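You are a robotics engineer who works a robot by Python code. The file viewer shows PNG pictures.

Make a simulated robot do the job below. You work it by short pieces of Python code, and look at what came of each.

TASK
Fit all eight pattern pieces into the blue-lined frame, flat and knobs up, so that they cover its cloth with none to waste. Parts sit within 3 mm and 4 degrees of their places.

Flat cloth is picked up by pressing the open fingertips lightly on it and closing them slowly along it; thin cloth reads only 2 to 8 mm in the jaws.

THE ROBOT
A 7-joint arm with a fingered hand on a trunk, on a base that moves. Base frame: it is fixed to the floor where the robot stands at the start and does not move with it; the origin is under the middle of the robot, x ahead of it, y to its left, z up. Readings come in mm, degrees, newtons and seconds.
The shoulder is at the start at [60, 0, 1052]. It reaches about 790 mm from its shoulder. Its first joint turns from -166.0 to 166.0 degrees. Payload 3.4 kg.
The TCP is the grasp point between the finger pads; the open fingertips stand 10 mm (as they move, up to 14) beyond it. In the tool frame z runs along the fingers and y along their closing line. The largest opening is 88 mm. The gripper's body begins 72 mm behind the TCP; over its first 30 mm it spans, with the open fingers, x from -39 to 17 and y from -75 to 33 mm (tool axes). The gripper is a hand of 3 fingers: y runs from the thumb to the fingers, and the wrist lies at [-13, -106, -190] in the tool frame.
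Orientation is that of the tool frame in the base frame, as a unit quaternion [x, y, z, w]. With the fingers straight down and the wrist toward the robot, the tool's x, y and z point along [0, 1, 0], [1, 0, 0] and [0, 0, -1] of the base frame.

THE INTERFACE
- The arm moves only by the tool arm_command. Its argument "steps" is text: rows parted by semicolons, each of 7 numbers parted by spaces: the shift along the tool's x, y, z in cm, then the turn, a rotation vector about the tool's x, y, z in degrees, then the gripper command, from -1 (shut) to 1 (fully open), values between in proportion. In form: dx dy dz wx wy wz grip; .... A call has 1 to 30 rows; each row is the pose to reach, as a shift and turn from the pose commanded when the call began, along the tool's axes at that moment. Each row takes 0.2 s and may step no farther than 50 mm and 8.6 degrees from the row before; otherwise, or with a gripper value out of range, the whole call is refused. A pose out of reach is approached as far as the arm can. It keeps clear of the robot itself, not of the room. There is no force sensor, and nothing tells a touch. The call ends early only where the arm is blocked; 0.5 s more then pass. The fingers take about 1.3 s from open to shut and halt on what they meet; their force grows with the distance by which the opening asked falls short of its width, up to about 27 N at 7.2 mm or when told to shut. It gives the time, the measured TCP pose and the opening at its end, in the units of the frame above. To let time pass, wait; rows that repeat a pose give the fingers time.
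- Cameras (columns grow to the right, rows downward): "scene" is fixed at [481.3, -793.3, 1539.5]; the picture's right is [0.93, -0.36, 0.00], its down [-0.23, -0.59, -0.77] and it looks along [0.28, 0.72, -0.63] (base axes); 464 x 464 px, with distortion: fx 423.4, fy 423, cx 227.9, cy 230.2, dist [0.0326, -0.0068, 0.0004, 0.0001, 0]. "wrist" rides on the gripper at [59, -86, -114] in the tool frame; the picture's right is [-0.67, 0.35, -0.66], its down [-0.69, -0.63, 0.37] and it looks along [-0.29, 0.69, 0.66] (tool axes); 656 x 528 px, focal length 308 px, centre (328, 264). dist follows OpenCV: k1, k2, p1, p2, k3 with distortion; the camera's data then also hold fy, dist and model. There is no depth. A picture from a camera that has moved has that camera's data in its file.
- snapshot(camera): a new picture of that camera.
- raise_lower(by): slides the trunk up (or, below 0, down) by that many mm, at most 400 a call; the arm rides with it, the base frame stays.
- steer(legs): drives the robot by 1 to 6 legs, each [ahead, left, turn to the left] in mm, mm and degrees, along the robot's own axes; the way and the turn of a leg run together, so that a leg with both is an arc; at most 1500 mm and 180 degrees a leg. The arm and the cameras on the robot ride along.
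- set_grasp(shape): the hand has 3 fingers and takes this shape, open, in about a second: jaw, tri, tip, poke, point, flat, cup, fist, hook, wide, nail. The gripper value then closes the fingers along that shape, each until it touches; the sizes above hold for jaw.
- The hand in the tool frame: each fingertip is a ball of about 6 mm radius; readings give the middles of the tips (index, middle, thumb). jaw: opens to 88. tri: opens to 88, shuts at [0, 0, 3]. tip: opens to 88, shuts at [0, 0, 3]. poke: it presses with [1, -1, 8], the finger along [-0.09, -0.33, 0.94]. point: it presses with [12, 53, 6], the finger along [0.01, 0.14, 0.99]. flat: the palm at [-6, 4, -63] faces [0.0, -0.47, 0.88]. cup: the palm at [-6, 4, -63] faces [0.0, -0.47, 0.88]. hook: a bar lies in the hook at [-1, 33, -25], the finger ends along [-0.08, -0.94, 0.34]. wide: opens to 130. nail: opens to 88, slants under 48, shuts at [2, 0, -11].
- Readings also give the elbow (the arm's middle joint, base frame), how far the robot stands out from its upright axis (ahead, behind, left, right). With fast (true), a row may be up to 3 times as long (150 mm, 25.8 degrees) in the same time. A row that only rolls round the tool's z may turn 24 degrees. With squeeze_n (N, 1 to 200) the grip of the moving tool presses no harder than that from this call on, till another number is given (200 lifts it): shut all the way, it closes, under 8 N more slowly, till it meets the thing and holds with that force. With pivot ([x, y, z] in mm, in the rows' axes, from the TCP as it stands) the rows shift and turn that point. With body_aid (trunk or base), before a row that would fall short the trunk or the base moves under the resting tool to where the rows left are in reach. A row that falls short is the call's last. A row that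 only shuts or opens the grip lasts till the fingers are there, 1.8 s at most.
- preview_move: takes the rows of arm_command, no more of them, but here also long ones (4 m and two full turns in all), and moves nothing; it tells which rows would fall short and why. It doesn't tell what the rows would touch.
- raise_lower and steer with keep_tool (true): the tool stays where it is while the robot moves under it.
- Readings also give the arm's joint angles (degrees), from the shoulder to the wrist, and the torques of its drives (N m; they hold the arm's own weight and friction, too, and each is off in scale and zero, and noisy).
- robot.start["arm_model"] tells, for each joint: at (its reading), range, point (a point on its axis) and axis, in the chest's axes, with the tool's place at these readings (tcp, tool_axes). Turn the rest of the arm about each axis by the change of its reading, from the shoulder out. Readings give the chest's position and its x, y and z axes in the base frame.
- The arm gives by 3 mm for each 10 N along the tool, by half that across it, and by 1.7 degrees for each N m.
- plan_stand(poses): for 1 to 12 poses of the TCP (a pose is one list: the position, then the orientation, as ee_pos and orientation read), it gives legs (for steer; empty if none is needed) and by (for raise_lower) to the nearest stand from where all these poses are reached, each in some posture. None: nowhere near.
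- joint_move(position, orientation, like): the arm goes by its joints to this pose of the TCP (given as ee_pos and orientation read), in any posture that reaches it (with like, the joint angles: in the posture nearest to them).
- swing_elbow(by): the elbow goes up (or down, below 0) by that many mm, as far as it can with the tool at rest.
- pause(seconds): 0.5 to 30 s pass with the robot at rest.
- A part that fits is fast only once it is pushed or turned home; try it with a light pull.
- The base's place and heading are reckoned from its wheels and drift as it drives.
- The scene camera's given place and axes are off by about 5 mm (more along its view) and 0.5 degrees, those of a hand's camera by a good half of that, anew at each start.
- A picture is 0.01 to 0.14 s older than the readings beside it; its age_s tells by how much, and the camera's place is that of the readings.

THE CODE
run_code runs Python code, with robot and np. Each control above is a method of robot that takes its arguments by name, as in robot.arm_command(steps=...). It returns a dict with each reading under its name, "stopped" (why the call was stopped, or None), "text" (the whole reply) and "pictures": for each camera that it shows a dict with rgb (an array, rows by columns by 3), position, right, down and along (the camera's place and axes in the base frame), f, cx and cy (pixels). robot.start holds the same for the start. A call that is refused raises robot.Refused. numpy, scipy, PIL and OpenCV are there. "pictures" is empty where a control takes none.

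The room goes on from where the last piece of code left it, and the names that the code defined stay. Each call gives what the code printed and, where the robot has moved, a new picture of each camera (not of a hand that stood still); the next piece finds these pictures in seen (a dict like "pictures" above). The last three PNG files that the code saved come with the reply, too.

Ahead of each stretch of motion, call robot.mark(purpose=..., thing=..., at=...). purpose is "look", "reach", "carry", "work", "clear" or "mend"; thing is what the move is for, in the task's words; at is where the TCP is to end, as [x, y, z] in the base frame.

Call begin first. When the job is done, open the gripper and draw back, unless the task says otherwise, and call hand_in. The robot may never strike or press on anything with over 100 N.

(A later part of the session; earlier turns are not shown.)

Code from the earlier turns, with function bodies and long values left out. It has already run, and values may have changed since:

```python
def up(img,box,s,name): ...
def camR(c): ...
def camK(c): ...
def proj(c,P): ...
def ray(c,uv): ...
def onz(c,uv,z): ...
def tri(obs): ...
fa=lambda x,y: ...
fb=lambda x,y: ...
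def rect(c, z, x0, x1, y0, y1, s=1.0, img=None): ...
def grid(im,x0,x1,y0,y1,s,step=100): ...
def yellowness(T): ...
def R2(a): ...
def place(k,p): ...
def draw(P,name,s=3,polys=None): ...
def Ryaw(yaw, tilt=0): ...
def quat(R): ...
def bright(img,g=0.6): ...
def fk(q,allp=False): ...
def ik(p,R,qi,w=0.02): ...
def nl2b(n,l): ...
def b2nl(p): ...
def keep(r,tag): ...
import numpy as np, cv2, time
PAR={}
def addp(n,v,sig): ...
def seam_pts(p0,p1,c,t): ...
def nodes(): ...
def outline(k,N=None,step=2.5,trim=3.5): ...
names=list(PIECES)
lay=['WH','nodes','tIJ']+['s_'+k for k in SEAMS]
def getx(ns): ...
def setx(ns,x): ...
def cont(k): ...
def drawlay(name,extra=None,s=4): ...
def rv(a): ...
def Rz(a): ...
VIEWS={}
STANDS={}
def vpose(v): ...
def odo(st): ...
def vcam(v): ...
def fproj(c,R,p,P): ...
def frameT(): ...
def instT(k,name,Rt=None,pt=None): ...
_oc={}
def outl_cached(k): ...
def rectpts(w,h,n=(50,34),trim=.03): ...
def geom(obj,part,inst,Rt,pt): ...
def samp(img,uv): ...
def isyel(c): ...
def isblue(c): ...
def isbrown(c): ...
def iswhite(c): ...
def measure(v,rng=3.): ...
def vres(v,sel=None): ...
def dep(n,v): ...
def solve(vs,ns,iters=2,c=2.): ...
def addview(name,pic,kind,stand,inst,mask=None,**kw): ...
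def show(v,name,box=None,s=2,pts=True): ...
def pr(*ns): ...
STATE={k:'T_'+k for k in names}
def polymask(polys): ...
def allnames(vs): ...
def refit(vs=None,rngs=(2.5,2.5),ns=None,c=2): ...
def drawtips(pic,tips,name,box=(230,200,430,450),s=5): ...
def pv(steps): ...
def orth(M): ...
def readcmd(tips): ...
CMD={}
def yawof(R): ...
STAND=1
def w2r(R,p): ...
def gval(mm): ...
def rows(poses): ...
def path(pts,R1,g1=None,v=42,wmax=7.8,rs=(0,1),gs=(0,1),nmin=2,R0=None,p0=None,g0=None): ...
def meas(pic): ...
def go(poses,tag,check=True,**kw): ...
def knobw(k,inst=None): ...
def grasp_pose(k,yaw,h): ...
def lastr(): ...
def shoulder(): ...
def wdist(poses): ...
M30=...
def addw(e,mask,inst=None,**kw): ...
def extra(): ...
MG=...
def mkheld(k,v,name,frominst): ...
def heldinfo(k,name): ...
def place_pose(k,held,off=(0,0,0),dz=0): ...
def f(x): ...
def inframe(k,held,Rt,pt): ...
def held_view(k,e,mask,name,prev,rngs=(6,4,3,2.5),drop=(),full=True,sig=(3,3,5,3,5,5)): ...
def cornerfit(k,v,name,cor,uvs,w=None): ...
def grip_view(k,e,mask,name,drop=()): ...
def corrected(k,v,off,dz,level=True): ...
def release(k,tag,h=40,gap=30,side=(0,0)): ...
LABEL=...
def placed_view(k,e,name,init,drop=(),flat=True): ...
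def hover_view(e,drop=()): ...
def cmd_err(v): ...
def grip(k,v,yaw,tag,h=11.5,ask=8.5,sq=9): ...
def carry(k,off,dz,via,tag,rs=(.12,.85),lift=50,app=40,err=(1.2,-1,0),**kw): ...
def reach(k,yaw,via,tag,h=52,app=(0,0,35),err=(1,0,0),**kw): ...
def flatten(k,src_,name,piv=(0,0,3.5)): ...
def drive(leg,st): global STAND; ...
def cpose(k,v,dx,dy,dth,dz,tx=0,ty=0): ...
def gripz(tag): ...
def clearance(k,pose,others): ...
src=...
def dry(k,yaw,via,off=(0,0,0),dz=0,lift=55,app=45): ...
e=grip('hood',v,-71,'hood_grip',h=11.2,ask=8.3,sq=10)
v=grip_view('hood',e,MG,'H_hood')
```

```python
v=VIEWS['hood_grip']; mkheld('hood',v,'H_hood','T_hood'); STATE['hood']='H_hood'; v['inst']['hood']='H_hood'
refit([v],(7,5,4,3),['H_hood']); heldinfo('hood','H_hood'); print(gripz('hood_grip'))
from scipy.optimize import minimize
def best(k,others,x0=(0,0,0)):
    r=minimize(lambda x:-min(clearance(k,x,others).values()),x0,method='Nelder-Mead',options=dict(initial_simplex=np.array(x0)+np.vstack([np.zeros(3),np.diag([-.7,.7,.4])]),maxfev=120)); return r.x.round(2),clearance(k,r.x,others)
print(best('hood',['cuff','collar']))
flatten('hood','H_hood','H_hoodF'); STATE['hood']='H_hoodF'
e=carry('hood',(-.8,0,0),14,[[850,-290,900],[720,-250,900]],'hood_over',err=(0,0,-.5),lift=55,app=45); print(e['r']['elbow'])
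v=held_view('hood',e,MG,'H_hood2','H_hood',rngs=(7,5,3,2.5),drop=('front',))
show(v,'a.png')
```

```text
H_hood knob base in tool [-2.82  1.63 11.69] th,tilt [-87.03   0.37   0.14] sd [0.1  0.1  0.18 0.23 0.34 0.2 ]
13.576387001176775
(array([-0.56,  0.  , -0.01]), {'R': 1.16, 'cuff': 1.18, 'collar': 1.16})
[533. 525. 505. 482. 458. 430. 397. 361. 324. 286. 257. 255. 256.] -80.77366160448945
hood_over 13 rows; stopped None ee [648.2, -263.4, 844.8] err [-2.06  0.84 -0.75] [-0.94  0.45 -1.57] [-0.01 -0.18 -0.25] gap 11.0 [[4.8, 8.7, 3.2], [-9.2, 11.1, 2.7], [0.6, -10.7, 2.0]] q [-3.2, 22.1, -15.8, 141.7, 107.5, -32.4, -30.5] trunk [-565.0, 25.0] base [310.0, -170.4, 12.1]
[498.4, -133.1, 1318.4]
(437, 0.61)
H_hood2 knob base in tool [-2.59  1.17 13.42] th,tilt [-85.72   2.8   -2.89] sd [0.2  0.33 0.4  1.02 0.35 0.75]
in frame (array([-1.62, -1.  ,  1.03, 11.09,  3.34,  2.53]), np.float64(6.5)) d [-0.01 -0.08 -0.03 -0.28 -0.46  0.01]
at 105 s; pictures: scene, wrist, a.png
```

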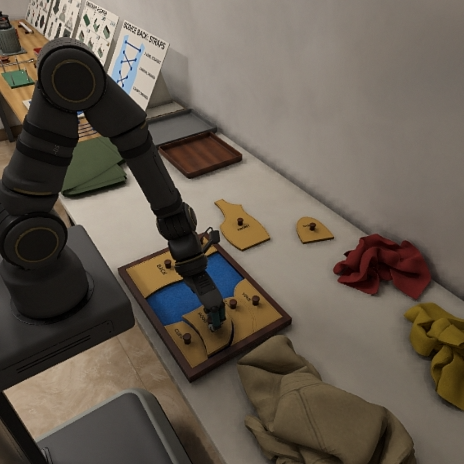

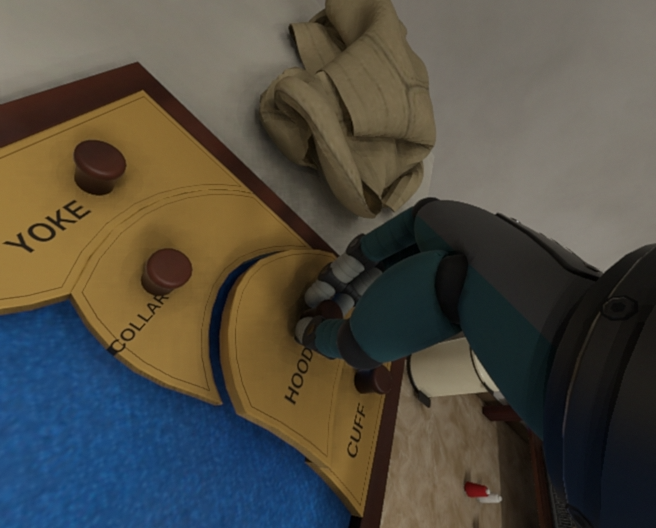

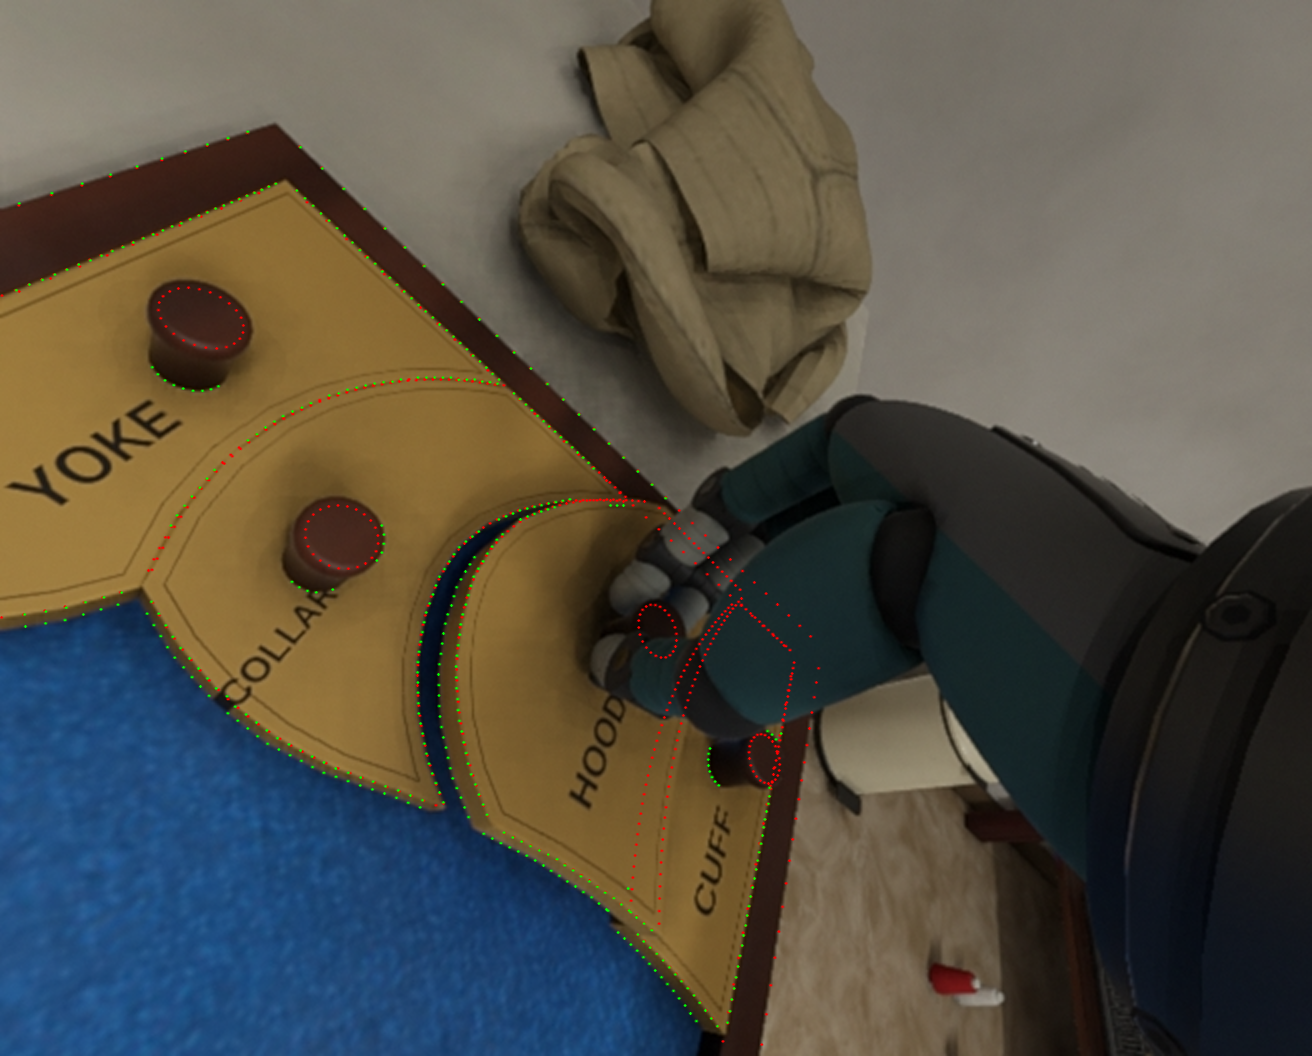

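```python
src=open('m2.py').read()
src=src.replace("        else:\n            rc,hc,rs=PAR['knob']","        elif part=='line':\n            p,n=line_cached(obj); p=p-n*PAR['ld'][0]; z=0\n        else:\n            rc,hc,rs=PAR['knob']")
src=src.replace("ANG=np.radians","def line_cached(k):\n    outl_cached(k)\n    if ('l',k) not in _oc: _oc['l',k]=outline(k,_oc['N'],2.5,8.)[:2]\n    return _oc['l',k]\nANG=np.radians")
src=src.replace("for pa in('top','bot','cap','base')]+([('frame',pa,None) for pa in('ot','it','ob','ib')]","for pa in('top','bot','cap','base','line')]+([('frame',pa,None) for pa in('ot','it','ob','ib')]")
src=src.replace("        elif part in('bot','ob','ib'): ok&=side>2.5","        elif part=='line': ok&=(sc>.95)&(v['kind']=='wrist')\n        elif part in('bot','ob','ib'): ok&=side>2.5")
src=src.replace("        else: sig=Bb\n        g=ndi.gaussian_filter1d(sig,2.0,axis=1,order=1)*4","        else: sig=Bb\n        g=ndi.gaussian_filter1d(sig,2.0,axis=1,order=1)*4\n        if part=='line':\n            sm=ndi.gaussian_filter1d(Rr,1.5,axis=1); g=np.minimum(np.roll(sm,7,1),np.roll(sm,-7,1))-sm; g=np.where(g>0,(np.roll(sm,7,1)+np.roll(sm,-7,1))/2-sm,g)")
src=src.replace("        elif part=='ob': good&=","        elif part=='line': good&=(b>6)&isyel(ci)&isyel(co)&(abs(ci[:,0]-co[:,0])<12); sg=np.full(len(idx),.25)\n        elif part=='ob': good&=")
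src=src.replace("o['part'] in('top','bot') and","o['part'] in('top','bot','line') and").replace("return lambda o:o['part'] in('top','bot')\n","return lambda o:o['part'] in('top','bot','line')\n    if n=='ld': return lambda o:o['part']=='line'\n")
open('m2.py','w').write(src); exec(src)
addp('ld',3.5,1.)
def allnames(vs):
    ins=sorted({i for v in vs for i in v['inst'].values()})
    return ['scam','he','pp','bias','zt','th','zc','zr','frame','fWH','knob','gap','ld']+lay+['odo%d'%s_ for s_ in STANDS]+ins+['kn_'+k for k in names]+['d_'+v['name'] for v in vs if v['kind']=='wrist']
t0=time.time()
vv=[VIEWS[n] for n in('back_hover','yoke_hover','cuff_hover')]; refit(vv,(2.5,2),['ld']); pr('ld')
o=refit(rngs=(2,2)); print(time.time()-t0,o)
pr('ld','gap','WH','fWH','bias','th','zr','zc','P_cuff','P_yoke','P_collar','P_back','P_back2','P_small')
heldinfo('hood','H_hood');heldinfo('hood','H_hood2'); print(inframe('hood','H_hood2',*vpose(v)[2:]))
print([(o['obj'],o['part'],len(o['r']),np.median(o['r']).round(1),np.median(abs(o['r'])).round(1)) for o in v['obs']])
show(v,'a.png',(150,200,420,528),4)
```

```text
ld [2.99] +- [0.01]
31.504518747329712 {'S0': (1393, 0.2), 'W0': (1434, 0.25), 'W1': (1329, 0.27), 'cuff_hover': (613, 0.26), 'cuff_grip': (486, 0.3), 'cuff_over': (735, 0.32), 'cuff_low': (870, 0.31), 'cuff_rel': (615, 0.28), 'cuff_grip2': (934, 0.25), 'cuff_low2': (580, 0.25), 'cuff_set': (573, 0.25), 'cuff_up': (689, 0.24), 'yoke_hover': (920, 0.39), 'yoke_grip': (911, 0.4), 'yoke_over': (740, 0.31), 'yoke_low': (758, 0.32), 'yoke_set': (746, 0.29), 'yoke_set2': (731, 0.31), 'yoke_up': (866, 0.31), 'collar_hover': (1248, 0.31), 'collar_grip': (931, 0.33), 'collar_over': (864, 0.37), 'collar_low': (823, 0.32), 'collar_set': (758, 0.3), 'collar_up': (1002, 0.37), 'raised':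 (1446, 0.35), 'stand2': (1037, 0.31), 'back_hover': (555, 0.4), 'back_grip': (506, 0.51), 'back_lift': (394, 0.7), 'stand3': (575, 0.51), 'back_over': (641, 0.49), 'back_low': (650, 0.49), 'back_set': (632, 0.41), 'back_up': (740, 0.43), 'small_hover': (172, 0.39), 'small_grip': (127, 0.4), 'small_over': (583, 0.44), 'small_set': (503, 0.41), 'small_set2': (365, 0.41), 'small_up': (1010, 0.39), 'hood_hover': (233, 0.54), 'hood_grip': (185, 0.52), 'hood_over': (738, 0.62)}
ld [3.05] +- [0.01]
gap [1.11] +- [0.04]
WH [319.31 219.01] +- [0.19 0.12]
fWH [320.66 220.49  14.37] +- [0.17 0.13 0.03]
bias [-0.06  0.25 -0.26] +- [0.01 0.01 0.04]
th [7.98] +- [0.05]
zr [818.79] +- [0.33]
zc [811.24] +- [0.34]
P_cuff [ 0.69 -0.69 -0.01  0.02  0.01  0.  ] +- [0.1  0.07 0.05 0.05 0.05 0.04]
P_yoke [ 0.61  0.84  0.02  0.06  0.08 -0.06] +- [0.07 0.06 0.03 0.04 0.04 0.03]
P_collar [0.62 1.79 0.07 0.03 0.   0.01] +- [0.09 0.06 0.08 0.04 0.04 0.04]
P_back [-0.81 -0.69  0.    0.03  0.04  0.04] +- [0.09 0.06 0.03 0.04 0.03 0.04]
P_back2 [-0.02 -0.79 -0.16  0.08  0.08  0.06] +- [0.12 0.09 0.05 0.05 0.05 0.05]
P_small [ 0.11 -1.08  0.7   0.02  0.01 -0.01] +- [0.11 0.1  0.18 0.05 0.05 0.05]
H_hood knob base in tool [-2.74  1.81 11.62] th,tilt [-86.94   0.33  -0.13] sd [0.17 0.2  0.18 0.33 0.25 0.17]
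H_hood2 knob base in tool [-2.53  0.82 11.43] th,tilt [-86.23   2.25  -1.72] sd [0.17 0.2  0.18 0.35 0.21 0.19]
(array([-1.96, -0.95,  0.53, 13.22,  2.07,  2.02]), np.float64(10.0))
[('yoke', 'top', 97, np.float64(0.4), np.float64(0.5)), ('yoke', 'bot', 6, np.float64(-0.9), np.float64(0.9)), ('yoke', 'base', 9, np.float64(-1.1), np.float64(1.1)), ('yoke', 'line', 94, np.float64(0.0), np.float64(0.4)), ('collar', 'top', 84, np.float64(-0.0), np.float64(0.9)), ('collar', 'bot', 28, np.float64(-0.0), np.float64(0.5)), ('collar', 'base', 7, np.float64(-1.2), np.float64(1.2)), ('collar', 'line', 113, np.float64(-0.1), np.float64(0.7)), ('hood', 'top', 56, np.float64(0.3), np.float64(0.9)), ('hood', 'bot', 46, np.float64(-0.5), np.float64(0.7)), ('hood', 'line', 72, np.float64(0.1), np.float64(0.7)), ('cuff', 'top', 41, np.float64(-0.5), np.float64(0.6)), ('cuff', 'bot', 15, np.float64(-0.1), np.float64(0.2)), ('cuff', 'base', 9, np.float64(-0.7), np.float64(0.7)), ('cuff', 'line', 28, np.float64(0.4), np.float64(0.6)), ('frame', 'ot', 33, np.float64(-0.1), np.float64(0.3))]
at 105 s; pictures: a.png
```

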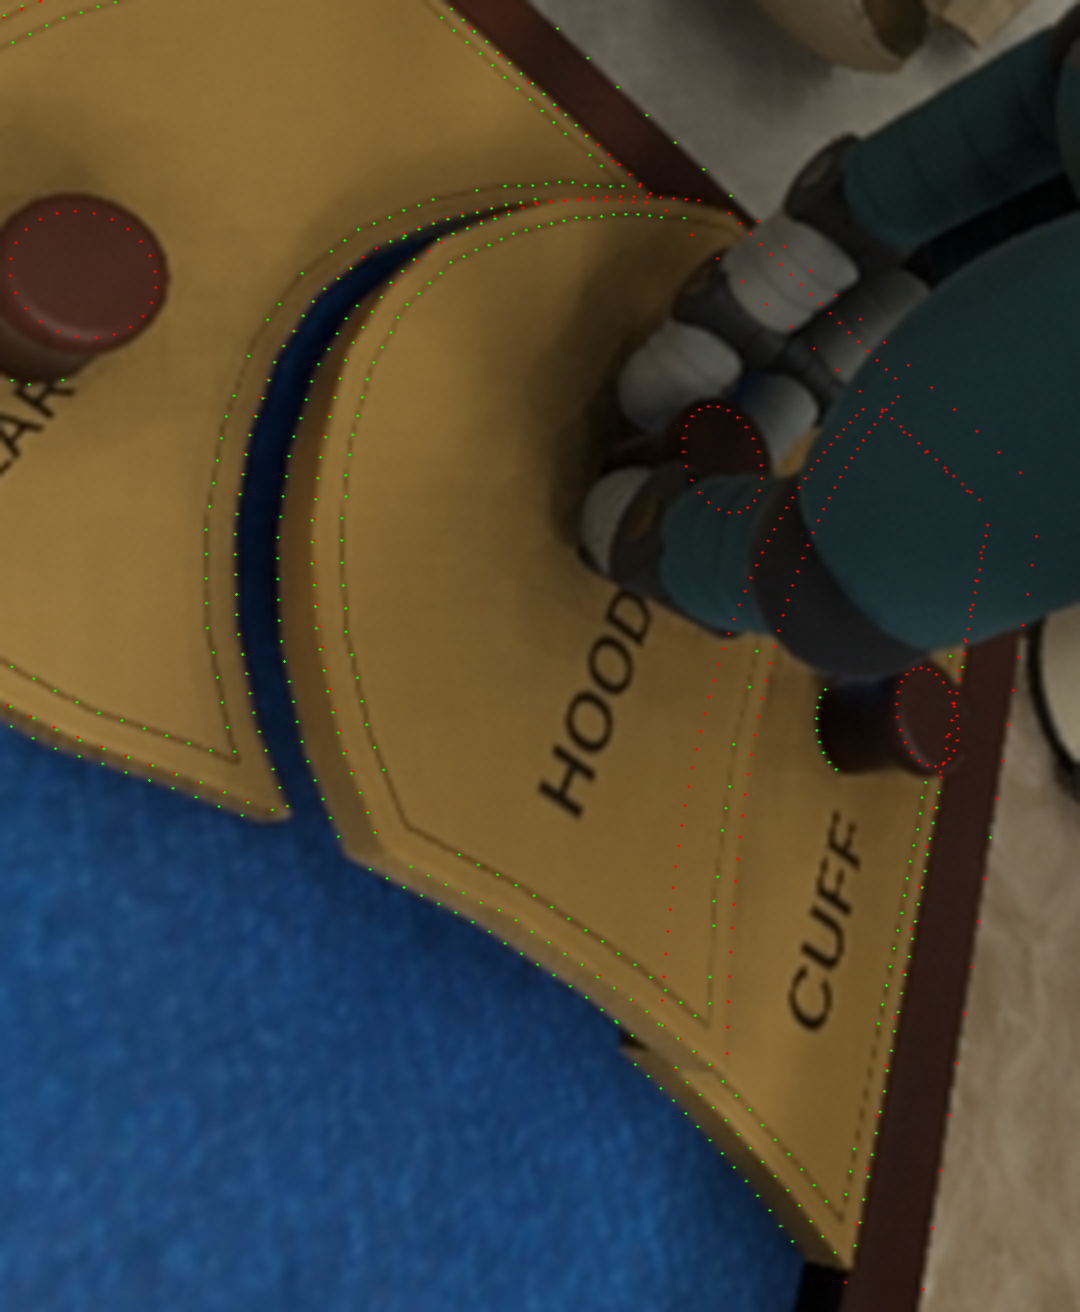

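```python
way=[(-1.3,.3,0,12,.7,2.8),(-1,.7,0,9,0,3.5),(-.6,.6,0,6.7,0,3.3),(.7,.3,0,5.7,0,2.6),(1.1,.2,0,4,0,1.2),(1.2,.2,0,2,0,.2),(1.2,.2,0,0.2,0,0)]
e=go([cpose('hood',v,*w) for w in way],'hood_set')
v=held_view('hood',e,MG,'H_hood3','H_hood2',rngs=(5,3,2.5),drop=('front',),sig=(3,3,5,.5,5,5),full=False)
show(v,'a.png',(100,150,420,528),3,pts=False)
```

```text
hood_set 7 rows; stopped None ee [651.5, -264.8, 831.2] err [-0.92  1.81 -1.08] [-0.59  0.66 -2.08] [ 0.32  0.19 -0.25] gap 10.9 [[5.0, 7.7, 1.5], [-10.1, 10.4, 2.5], [0.6, -10.7, 2.0]] q [-3.7, 27.4, -15.1, 138.5, 108.6, -33.9, -29.9] trunk [-565.0, 25.0] base [310.0, -170.4, 12.1]
H_hood3 knob base in tool [-2.86  0.48 10.86] th,tilt [-88.12   1.84  -1.76] sd [0.06 0.07 0.13 0.13 0.19 0.13]
in frame (array([ 0.28,  1.06, -1.85,  0.57, -0.18,  0.03]), np.float64(0.4)) d [ 0.02 -0.14  0.01  0.61  0.13  0.36]
at 107 s; pictures: scene, wrist, a.png
```

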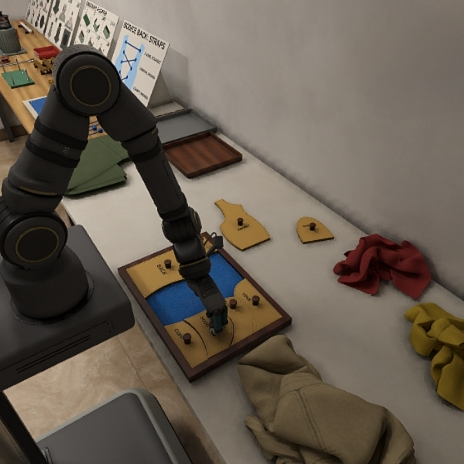

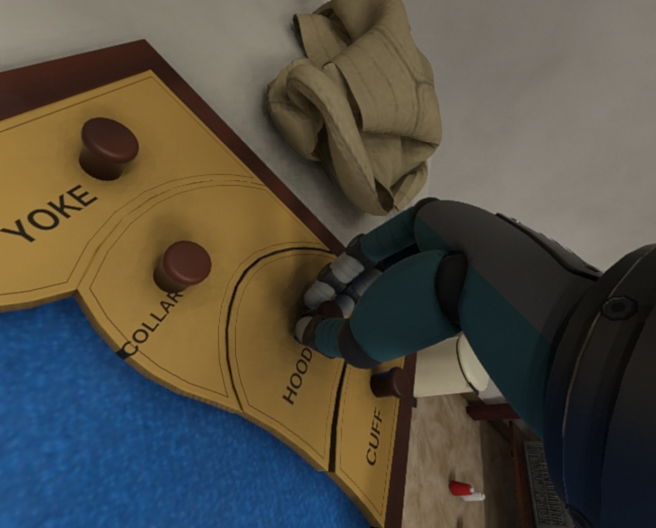

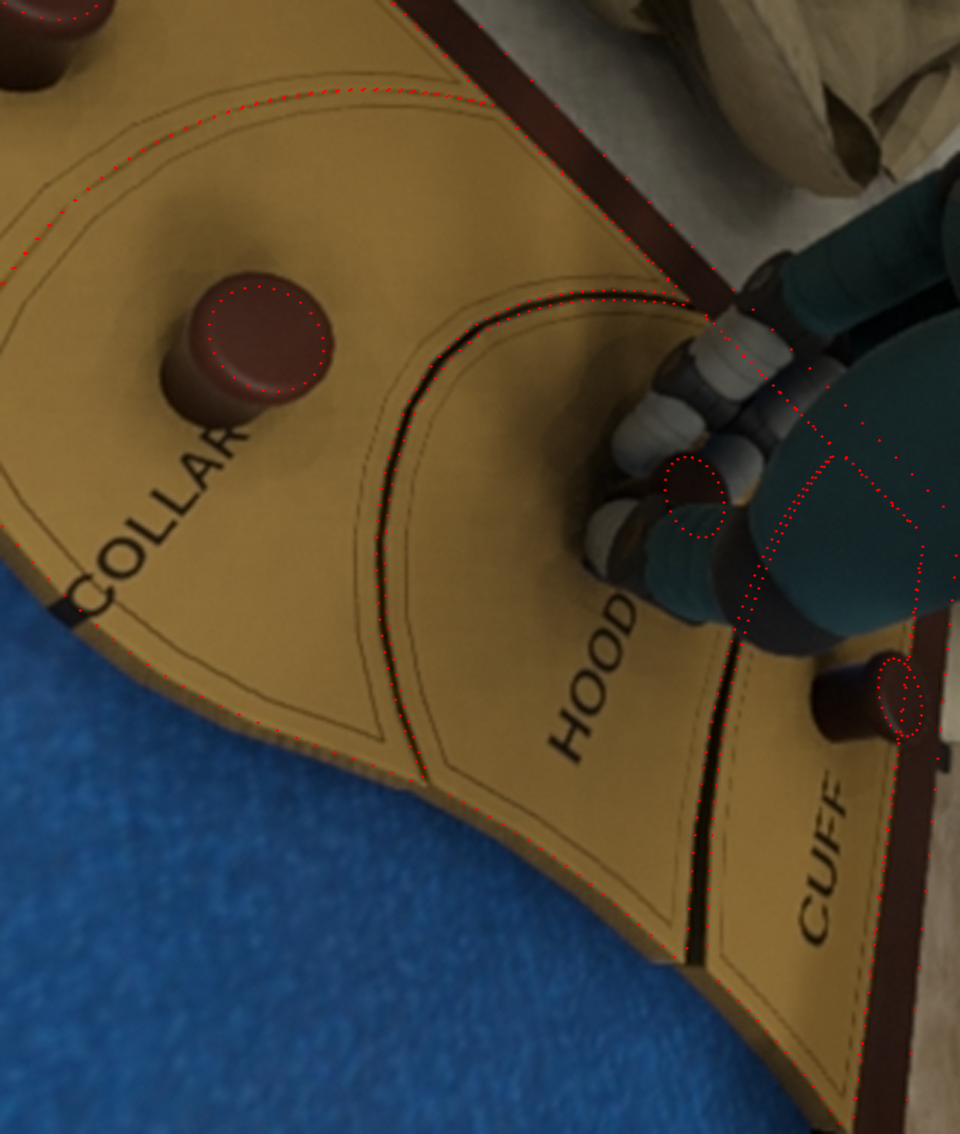

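```python
robot.mark(purpose='work',thing=LABEL['hood'],at=CMD['p'].round().tolist())
e=go([cpose('hood',v,.8,.4,-.7,.4,-.1,0),cpose('hood',v,1.2,-.2,.3,.2,-.1,0)],'hood_set2')
v=held_view('hood',e,MG,'H_hood4','H_hood3',rngs=(5,3,2.5),drop=('front',),sig=(3,3,5,.5,5,5),full=False)
show(v,'a.png',(100,150,420,528),3,pts=False)
```

```text
hood_set2 2 rows; stopped None ee [650.8, -266.3, 829.8] err [-0.35  1.44 -2.11] [-1.02  0.9  -0.98] [ 0.2  -0.21 -0.26] gap 11.1 [[5.6, 7.8, 2.5], [-8.6, 10.6, 3.2], [0.6, -10.7, 2.0]] q [-4.5, 27.0, -16.2, 139.9, 104.5, -32.7, -27.4] trunk [-565.0, 25.0] base [310.0, -170.4, 12.1]
H_hood4 knob base in tool [-3.08 -0.37 11.08] th,tilt [-88.09   2.11  -1.79] sd [0.07 0.08 0.15 0.16 0.19 0.17]
in frame (array([ 0.43, -0.52,  0.27,  0.26,  0.25,  0.03]), np.float64(0.0)) d [-0.03 -0.08 -0.03  0.88 -0.17 -0.42]
at 108 s; pictures: scene, wrist, a.png
```

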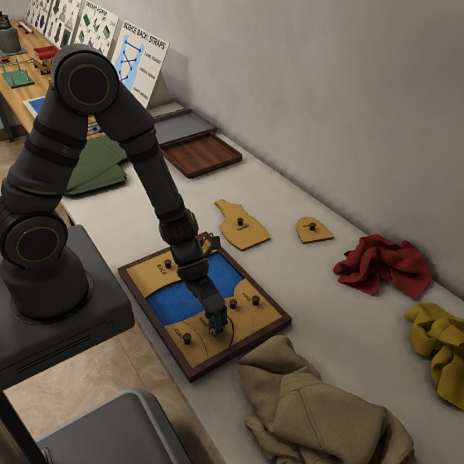

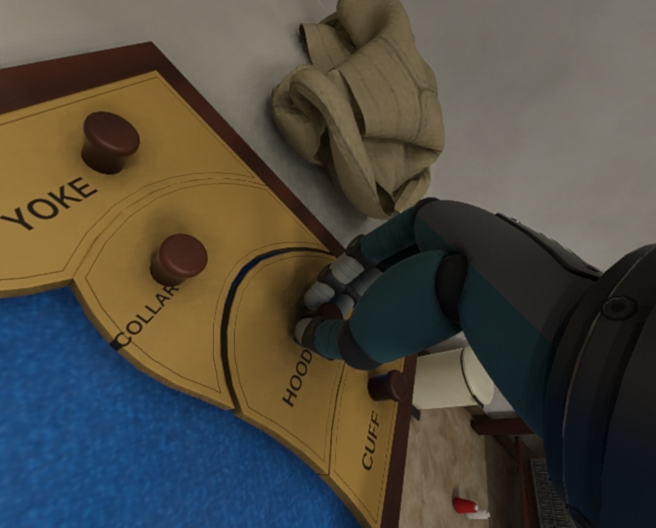

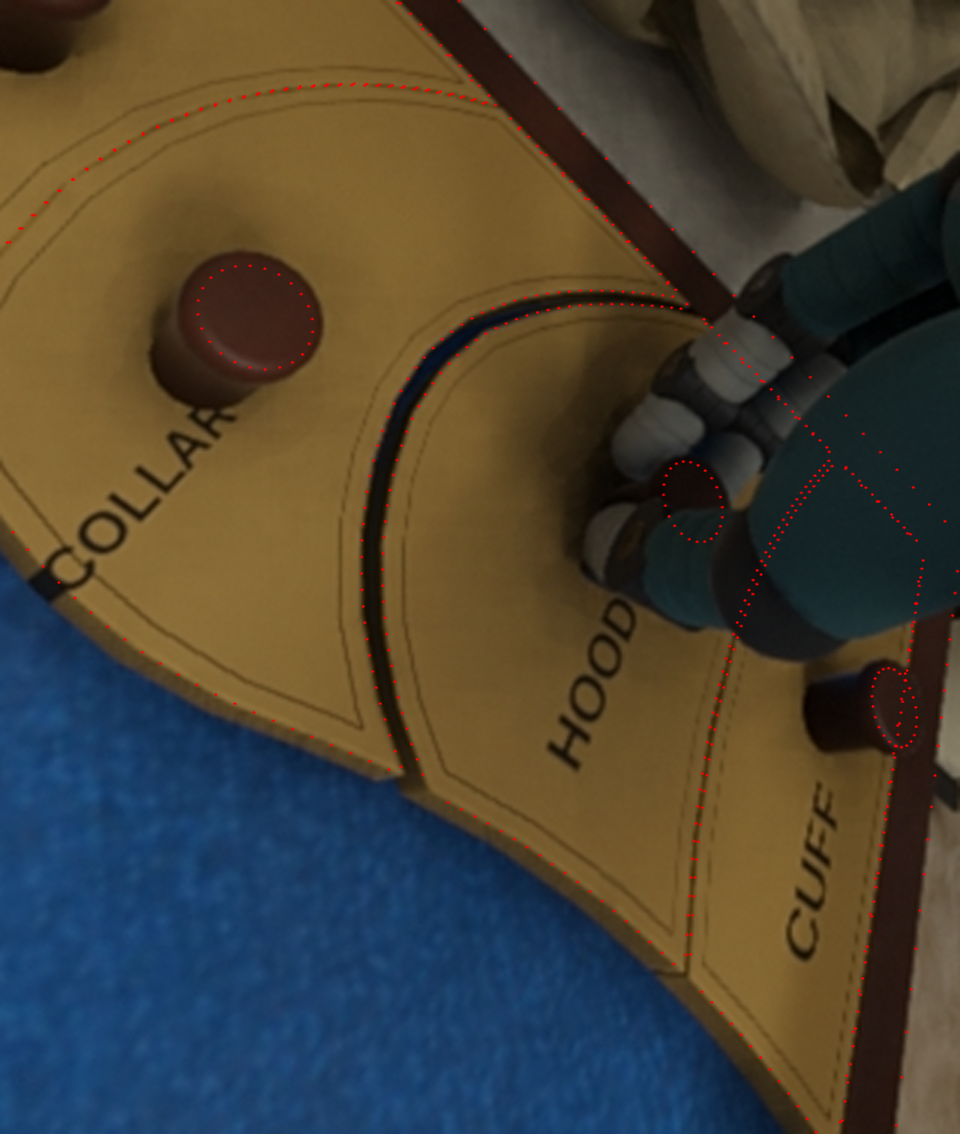

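```python
e1=release('hood','hood_up',side=(10,8))
dry('front',2,[[740,-50,900]])
e=reach('front',2,[CMD['p']+[70,80,25]],'front_hover',app=(-25,-40,30),err=(0,0,-1))
addp('P_hood',[.4,-.5,.2,0,0,0],[3,3,3,.05,.05,.05]); STATE['hood']='P_hood'
v1=addw(e1,M30); refit([v1],(5,3,2),['d_hood_up','P_hood'])
v=addw(e,M30); refit([v],(6,4,3),['d_front_hover']); o=refit(rngs=(2,)); print(o['hood_up'],o['front_hover'])
pr('P_hood','gap','WH','fWH')
print(best('front',['back','cuff','hood','collar','yoke']))
show(v1,'a.png'); show(v,'b.png')
```

```text
hood_up 3 rows; stopped None ee [659.6, -259.1, 869.3] err [-1.55  0.64 -2.61] [-0.55 -0.97 -2.41] [ 0.08 -0.27 -0.34] gap 33.0 [[5.7, 21.7, 3.3], [-9.4, 22.1, 3.3], [0.2, -22.4, 2.6]] q [-3.3, 18.2, -13.9, 139.5, 114.0, -38.3, -40.1] trunk [-565.0, 25.0] base [310.0, -170.4, 12.1]
-85.78463480586444 [418. 417. 413. 401. 388. 375. 362. 350. 340. 331. 322. 314. 307. 300. 294. 283. 274. 274. 275.] every row is in reach
fingertips at the last pose, as now bent (base frame): [[643.0, -184.0, 827.0], [629.0, -185.0, 827.0], [634.0, -141.0, 828.0]]
[267. 272. 281. 291. 302. 314. 327. 341. 357. 376. 395. 408. 412.]
front_hover 13 rows; stopped None ee [839.2, 46.3, 859.3] err [-0.33 -0.46 -0.81] [-1.16 -1.7  -2.18] [-0.21 -0.14 -0.12] gap 32.9 [[5.7, 21.7, 3.3], [-9.4, 22.1, 3.3], [0.2, -22.4, 2.6]] q [-13.0, 39.1, 2.8, 102.9, 101.3, -16.8, -82.4] trunk [-565.0, 25.0] base [310.0, -170.4, 12.1]
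(816, 0.5) (453, 0.47)
P_hood [ 0.51 -0.8   0.12  0.02  0.   -0.01] +- [0.1  0.08 0.12 0.05 0.05 0.05]
gap [1.08] +- [0.04]
WH [319.28 218.95] +- [0.18 0.12]
fWH [320.66 220.5   14.38] +- [0.17 0.12 0.03]
(array([0.08, 0.01, 0.02]), {'B': 0.76, 'T': 0.76, 'back': 0.76, 'cuff': 1.73, 'hood': 1.39, 'collar': 0.76, 'yoke': 1.66})
at 114 s; pictures: scene, wrist, a.png, b.png
```

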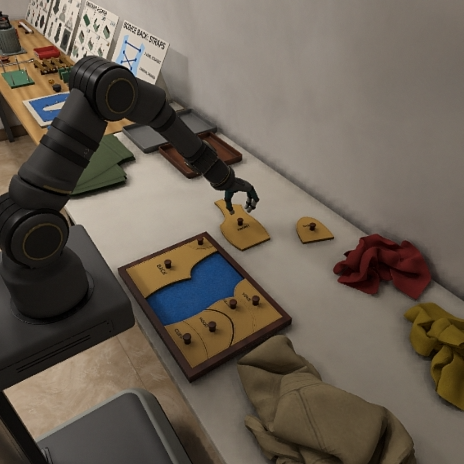

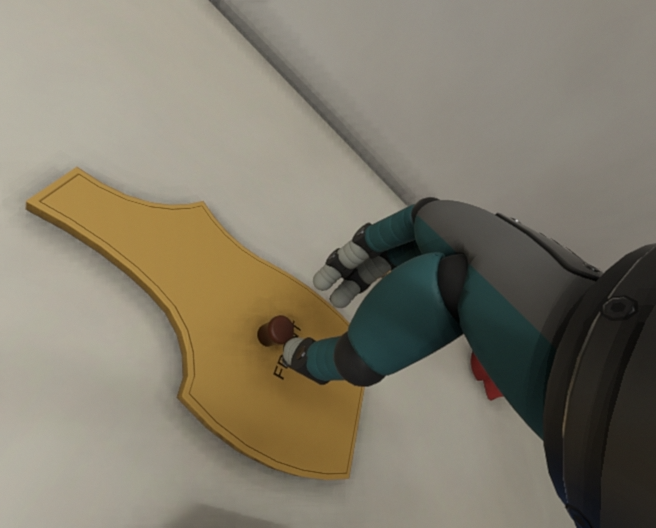

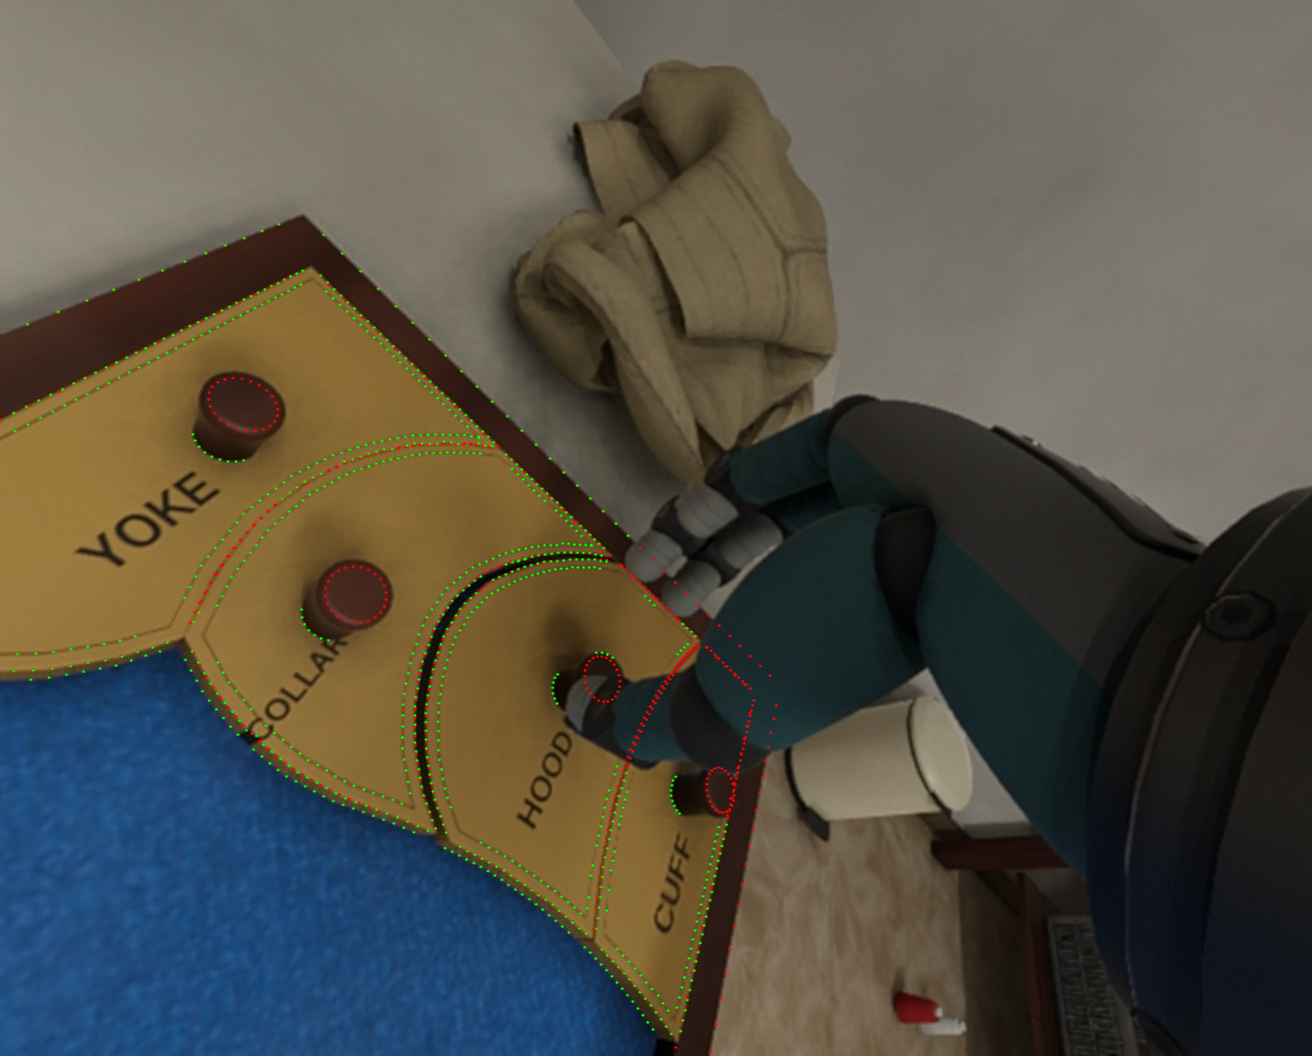

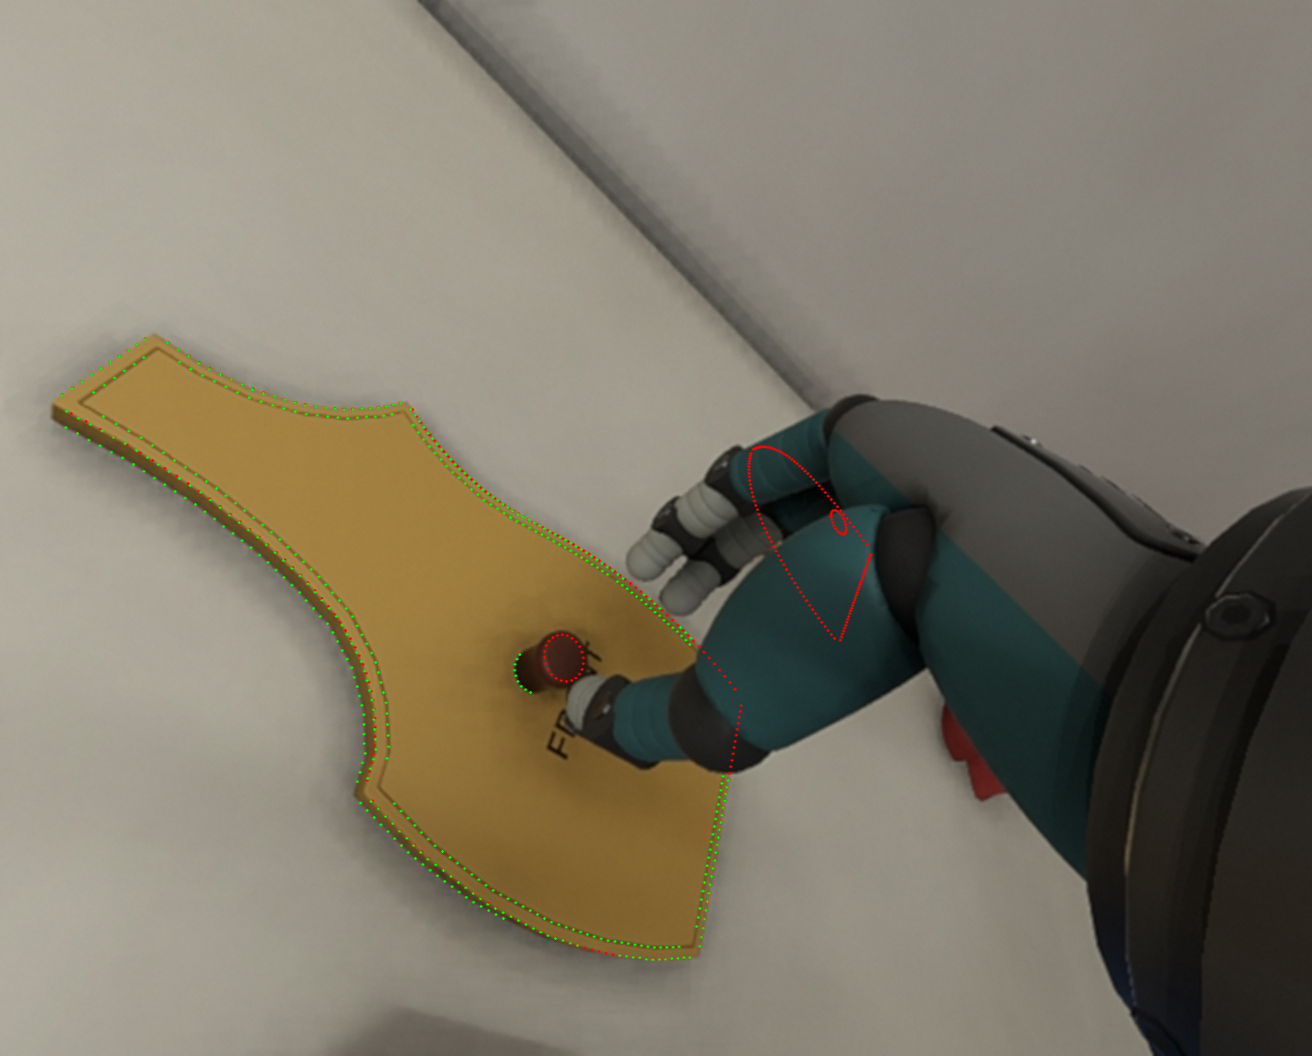

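```python
e=grip('front',v,2,'front_grip',h=10.8,ask=8,sq=11)
v=addw(e,MG); mkheld('front',v,'H_front','T_front'); STATE['front']='H_front'; v['inst']['front']='H_front'
refit([v],(7,5,3,2),['H_front']); heldinfo('front','H_front'); print(gripz('front_grip'))
flatten('front','H_front','H_frontF'); STATE['front']='H_frontF'
e=carry('front',(0,0,0),17,[[740,-50,900]],'front_over',err=(-.7,0,-1.5),lift=55,app=45,wmax=7.2,rs=(.1,.82)); print(e['r']['elbow'])
v=held_view('front',e,MG,'H_front2','H_front',rngs=(9,7,5,3,2),full=False)
show(v,'a.png')
```

```text
front_grip 4 rows; stopped None ee [839.4, 47.8, 818.0] err [-0.32 -0.01 -1.92] [-0.34 -0.31 -3.48] [ 0.08  0.11 -0.22] gap 13.5 [[5.2, 9.0, 2.4], [-10.0, 12.6, 2.9], [-0.1, -7.3, 0.8]] q [-17.4, 45.8, -2.6, 100.9, 87.2, -13.2, -64.8] trunk [-565.0, 25.0] base [310.0, -170.4, 12.1]
H_front knob base in tool [-3.12  2.84  9.67] th,tilt [-82.2   -0.1    0.37] sd [0.05 0.03 0.03 0.04 0.05 0.04]
9.332565422643714
[416. 412. 403. 393. 382. 371. 361. 352. 344. 337. 330. 323. 317. 311. 305. 295. 280. 272. 271. 272.] -85.59014352038609
front_over 20 rows; stopped None ee [637.3, -160.9, 846.2] err [-1.56  0.44 -1.29] [-0.6  -1.43 -2.86] [-0.21  0.09 -0.15] gap 10.1 [[5.0, 9.7, 2.0], [-8.7, 11.5, 2.5], [0.9, -10.6, 1.3]] q [-15.8, 23.2, -5.9, 137.8, 129.5, -44.5, -27.6] trunk [-565.0, 25.0] base [310.0, -170.4, 12.1]
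[488.8, -100.5, 1313.6]
H_front2 knob base in tool [-3.45  1.2  11.07] th,tilt [-85.38   1.96  -0.38] sd [0.05 0.03 0.03 0.05 0.07 0.04]
in frame (array([-1.11, -0.46, -3.28, 14.37,  0.53,  1.82]), np.float64(12.4)) d [ 0.1  -0.04  0.04 -0.34  0.57  0.08]
at 121 s; pictures: scene, wrist, a.png
```

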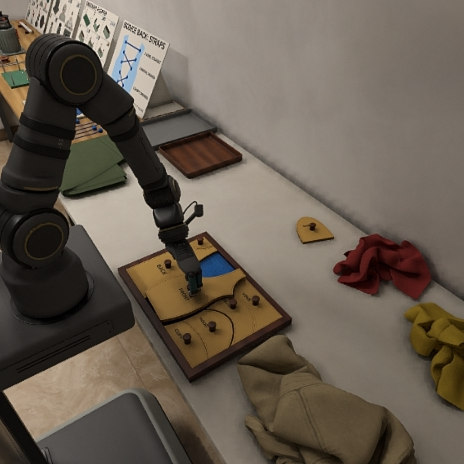

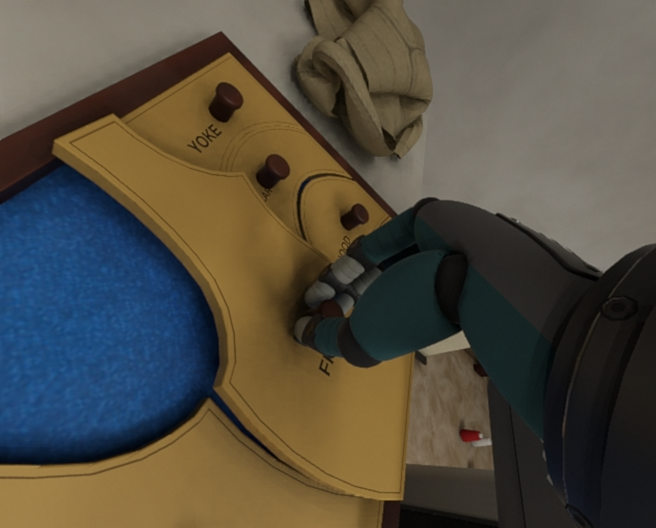

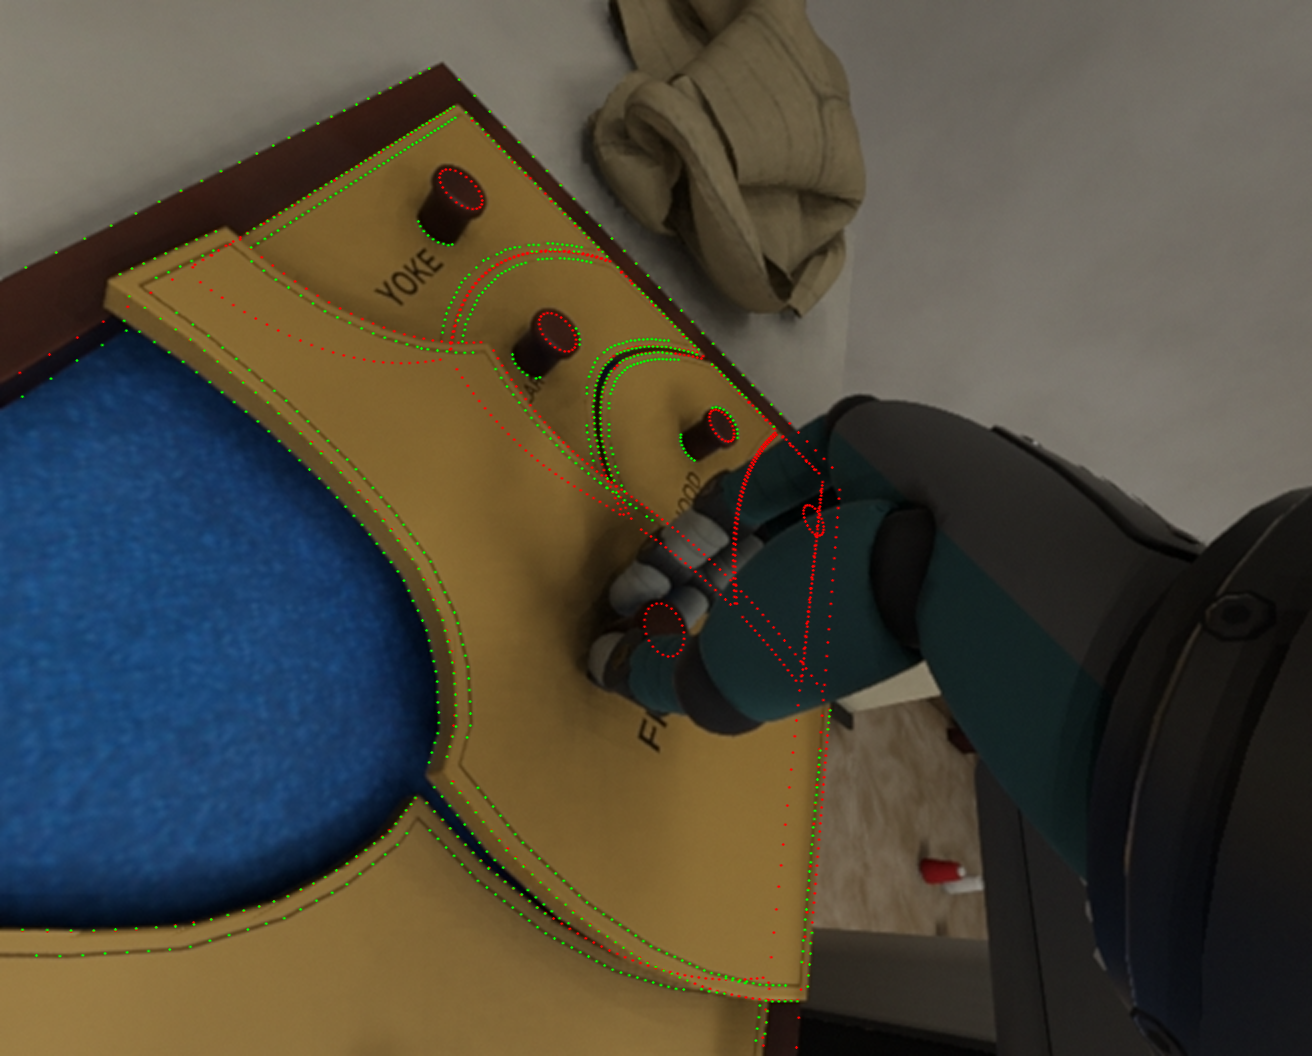

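```python
way=[(-.3,1.2,-1,14,2,.7),(.2,2.5,0,12.5,3.7,0),(.3,2.5,0,10,4,0),(.3,1,0,9.2,4,0),(.3,-.3,0,9,3.8,0)]
e=go([cpose('front',v,*w) for w in way],'front_dip')
v=held_view('front',e,MG,'H_front3','H_front2',rngs=(7,5,3,2),full=False)
show(v,'a.png',pts=False)
```

```text
front_dip 5 rows; stopped None ee [638.3, -161.7, 840.2] err [-0.27  0.33 -2.37] [-0.44  0.13 -2.02] [ 0.11 -0.14 -0.04] gap 9.5 [[5.3, 8.3, 3.1], [-10.1, 10.8, 2.9], [0.6, -9.0, 1.6]] q [-19.3, 23.5, -7.4, 141.0, 121.4, -41.8, -18.6] trunk [-565.0, 25.0] base [310.0, -170.4, 12.1]
H_front3 knob base in tool [-3.99  0.91 10.95] th,tilt [-86.54   3.36  -0.85] sd [0.05 0.03 0.03 0.04 0.06 0.04]
in frame (array([-0.27, -0.39, -1.04,  9.51,  4.54,  1.59]), np.float64(1.8)) d [ 0.01  0.06  0.01 -0.16 -0.79 -0.31]
at 122 s; pictures: scene, wrist, a.png
```

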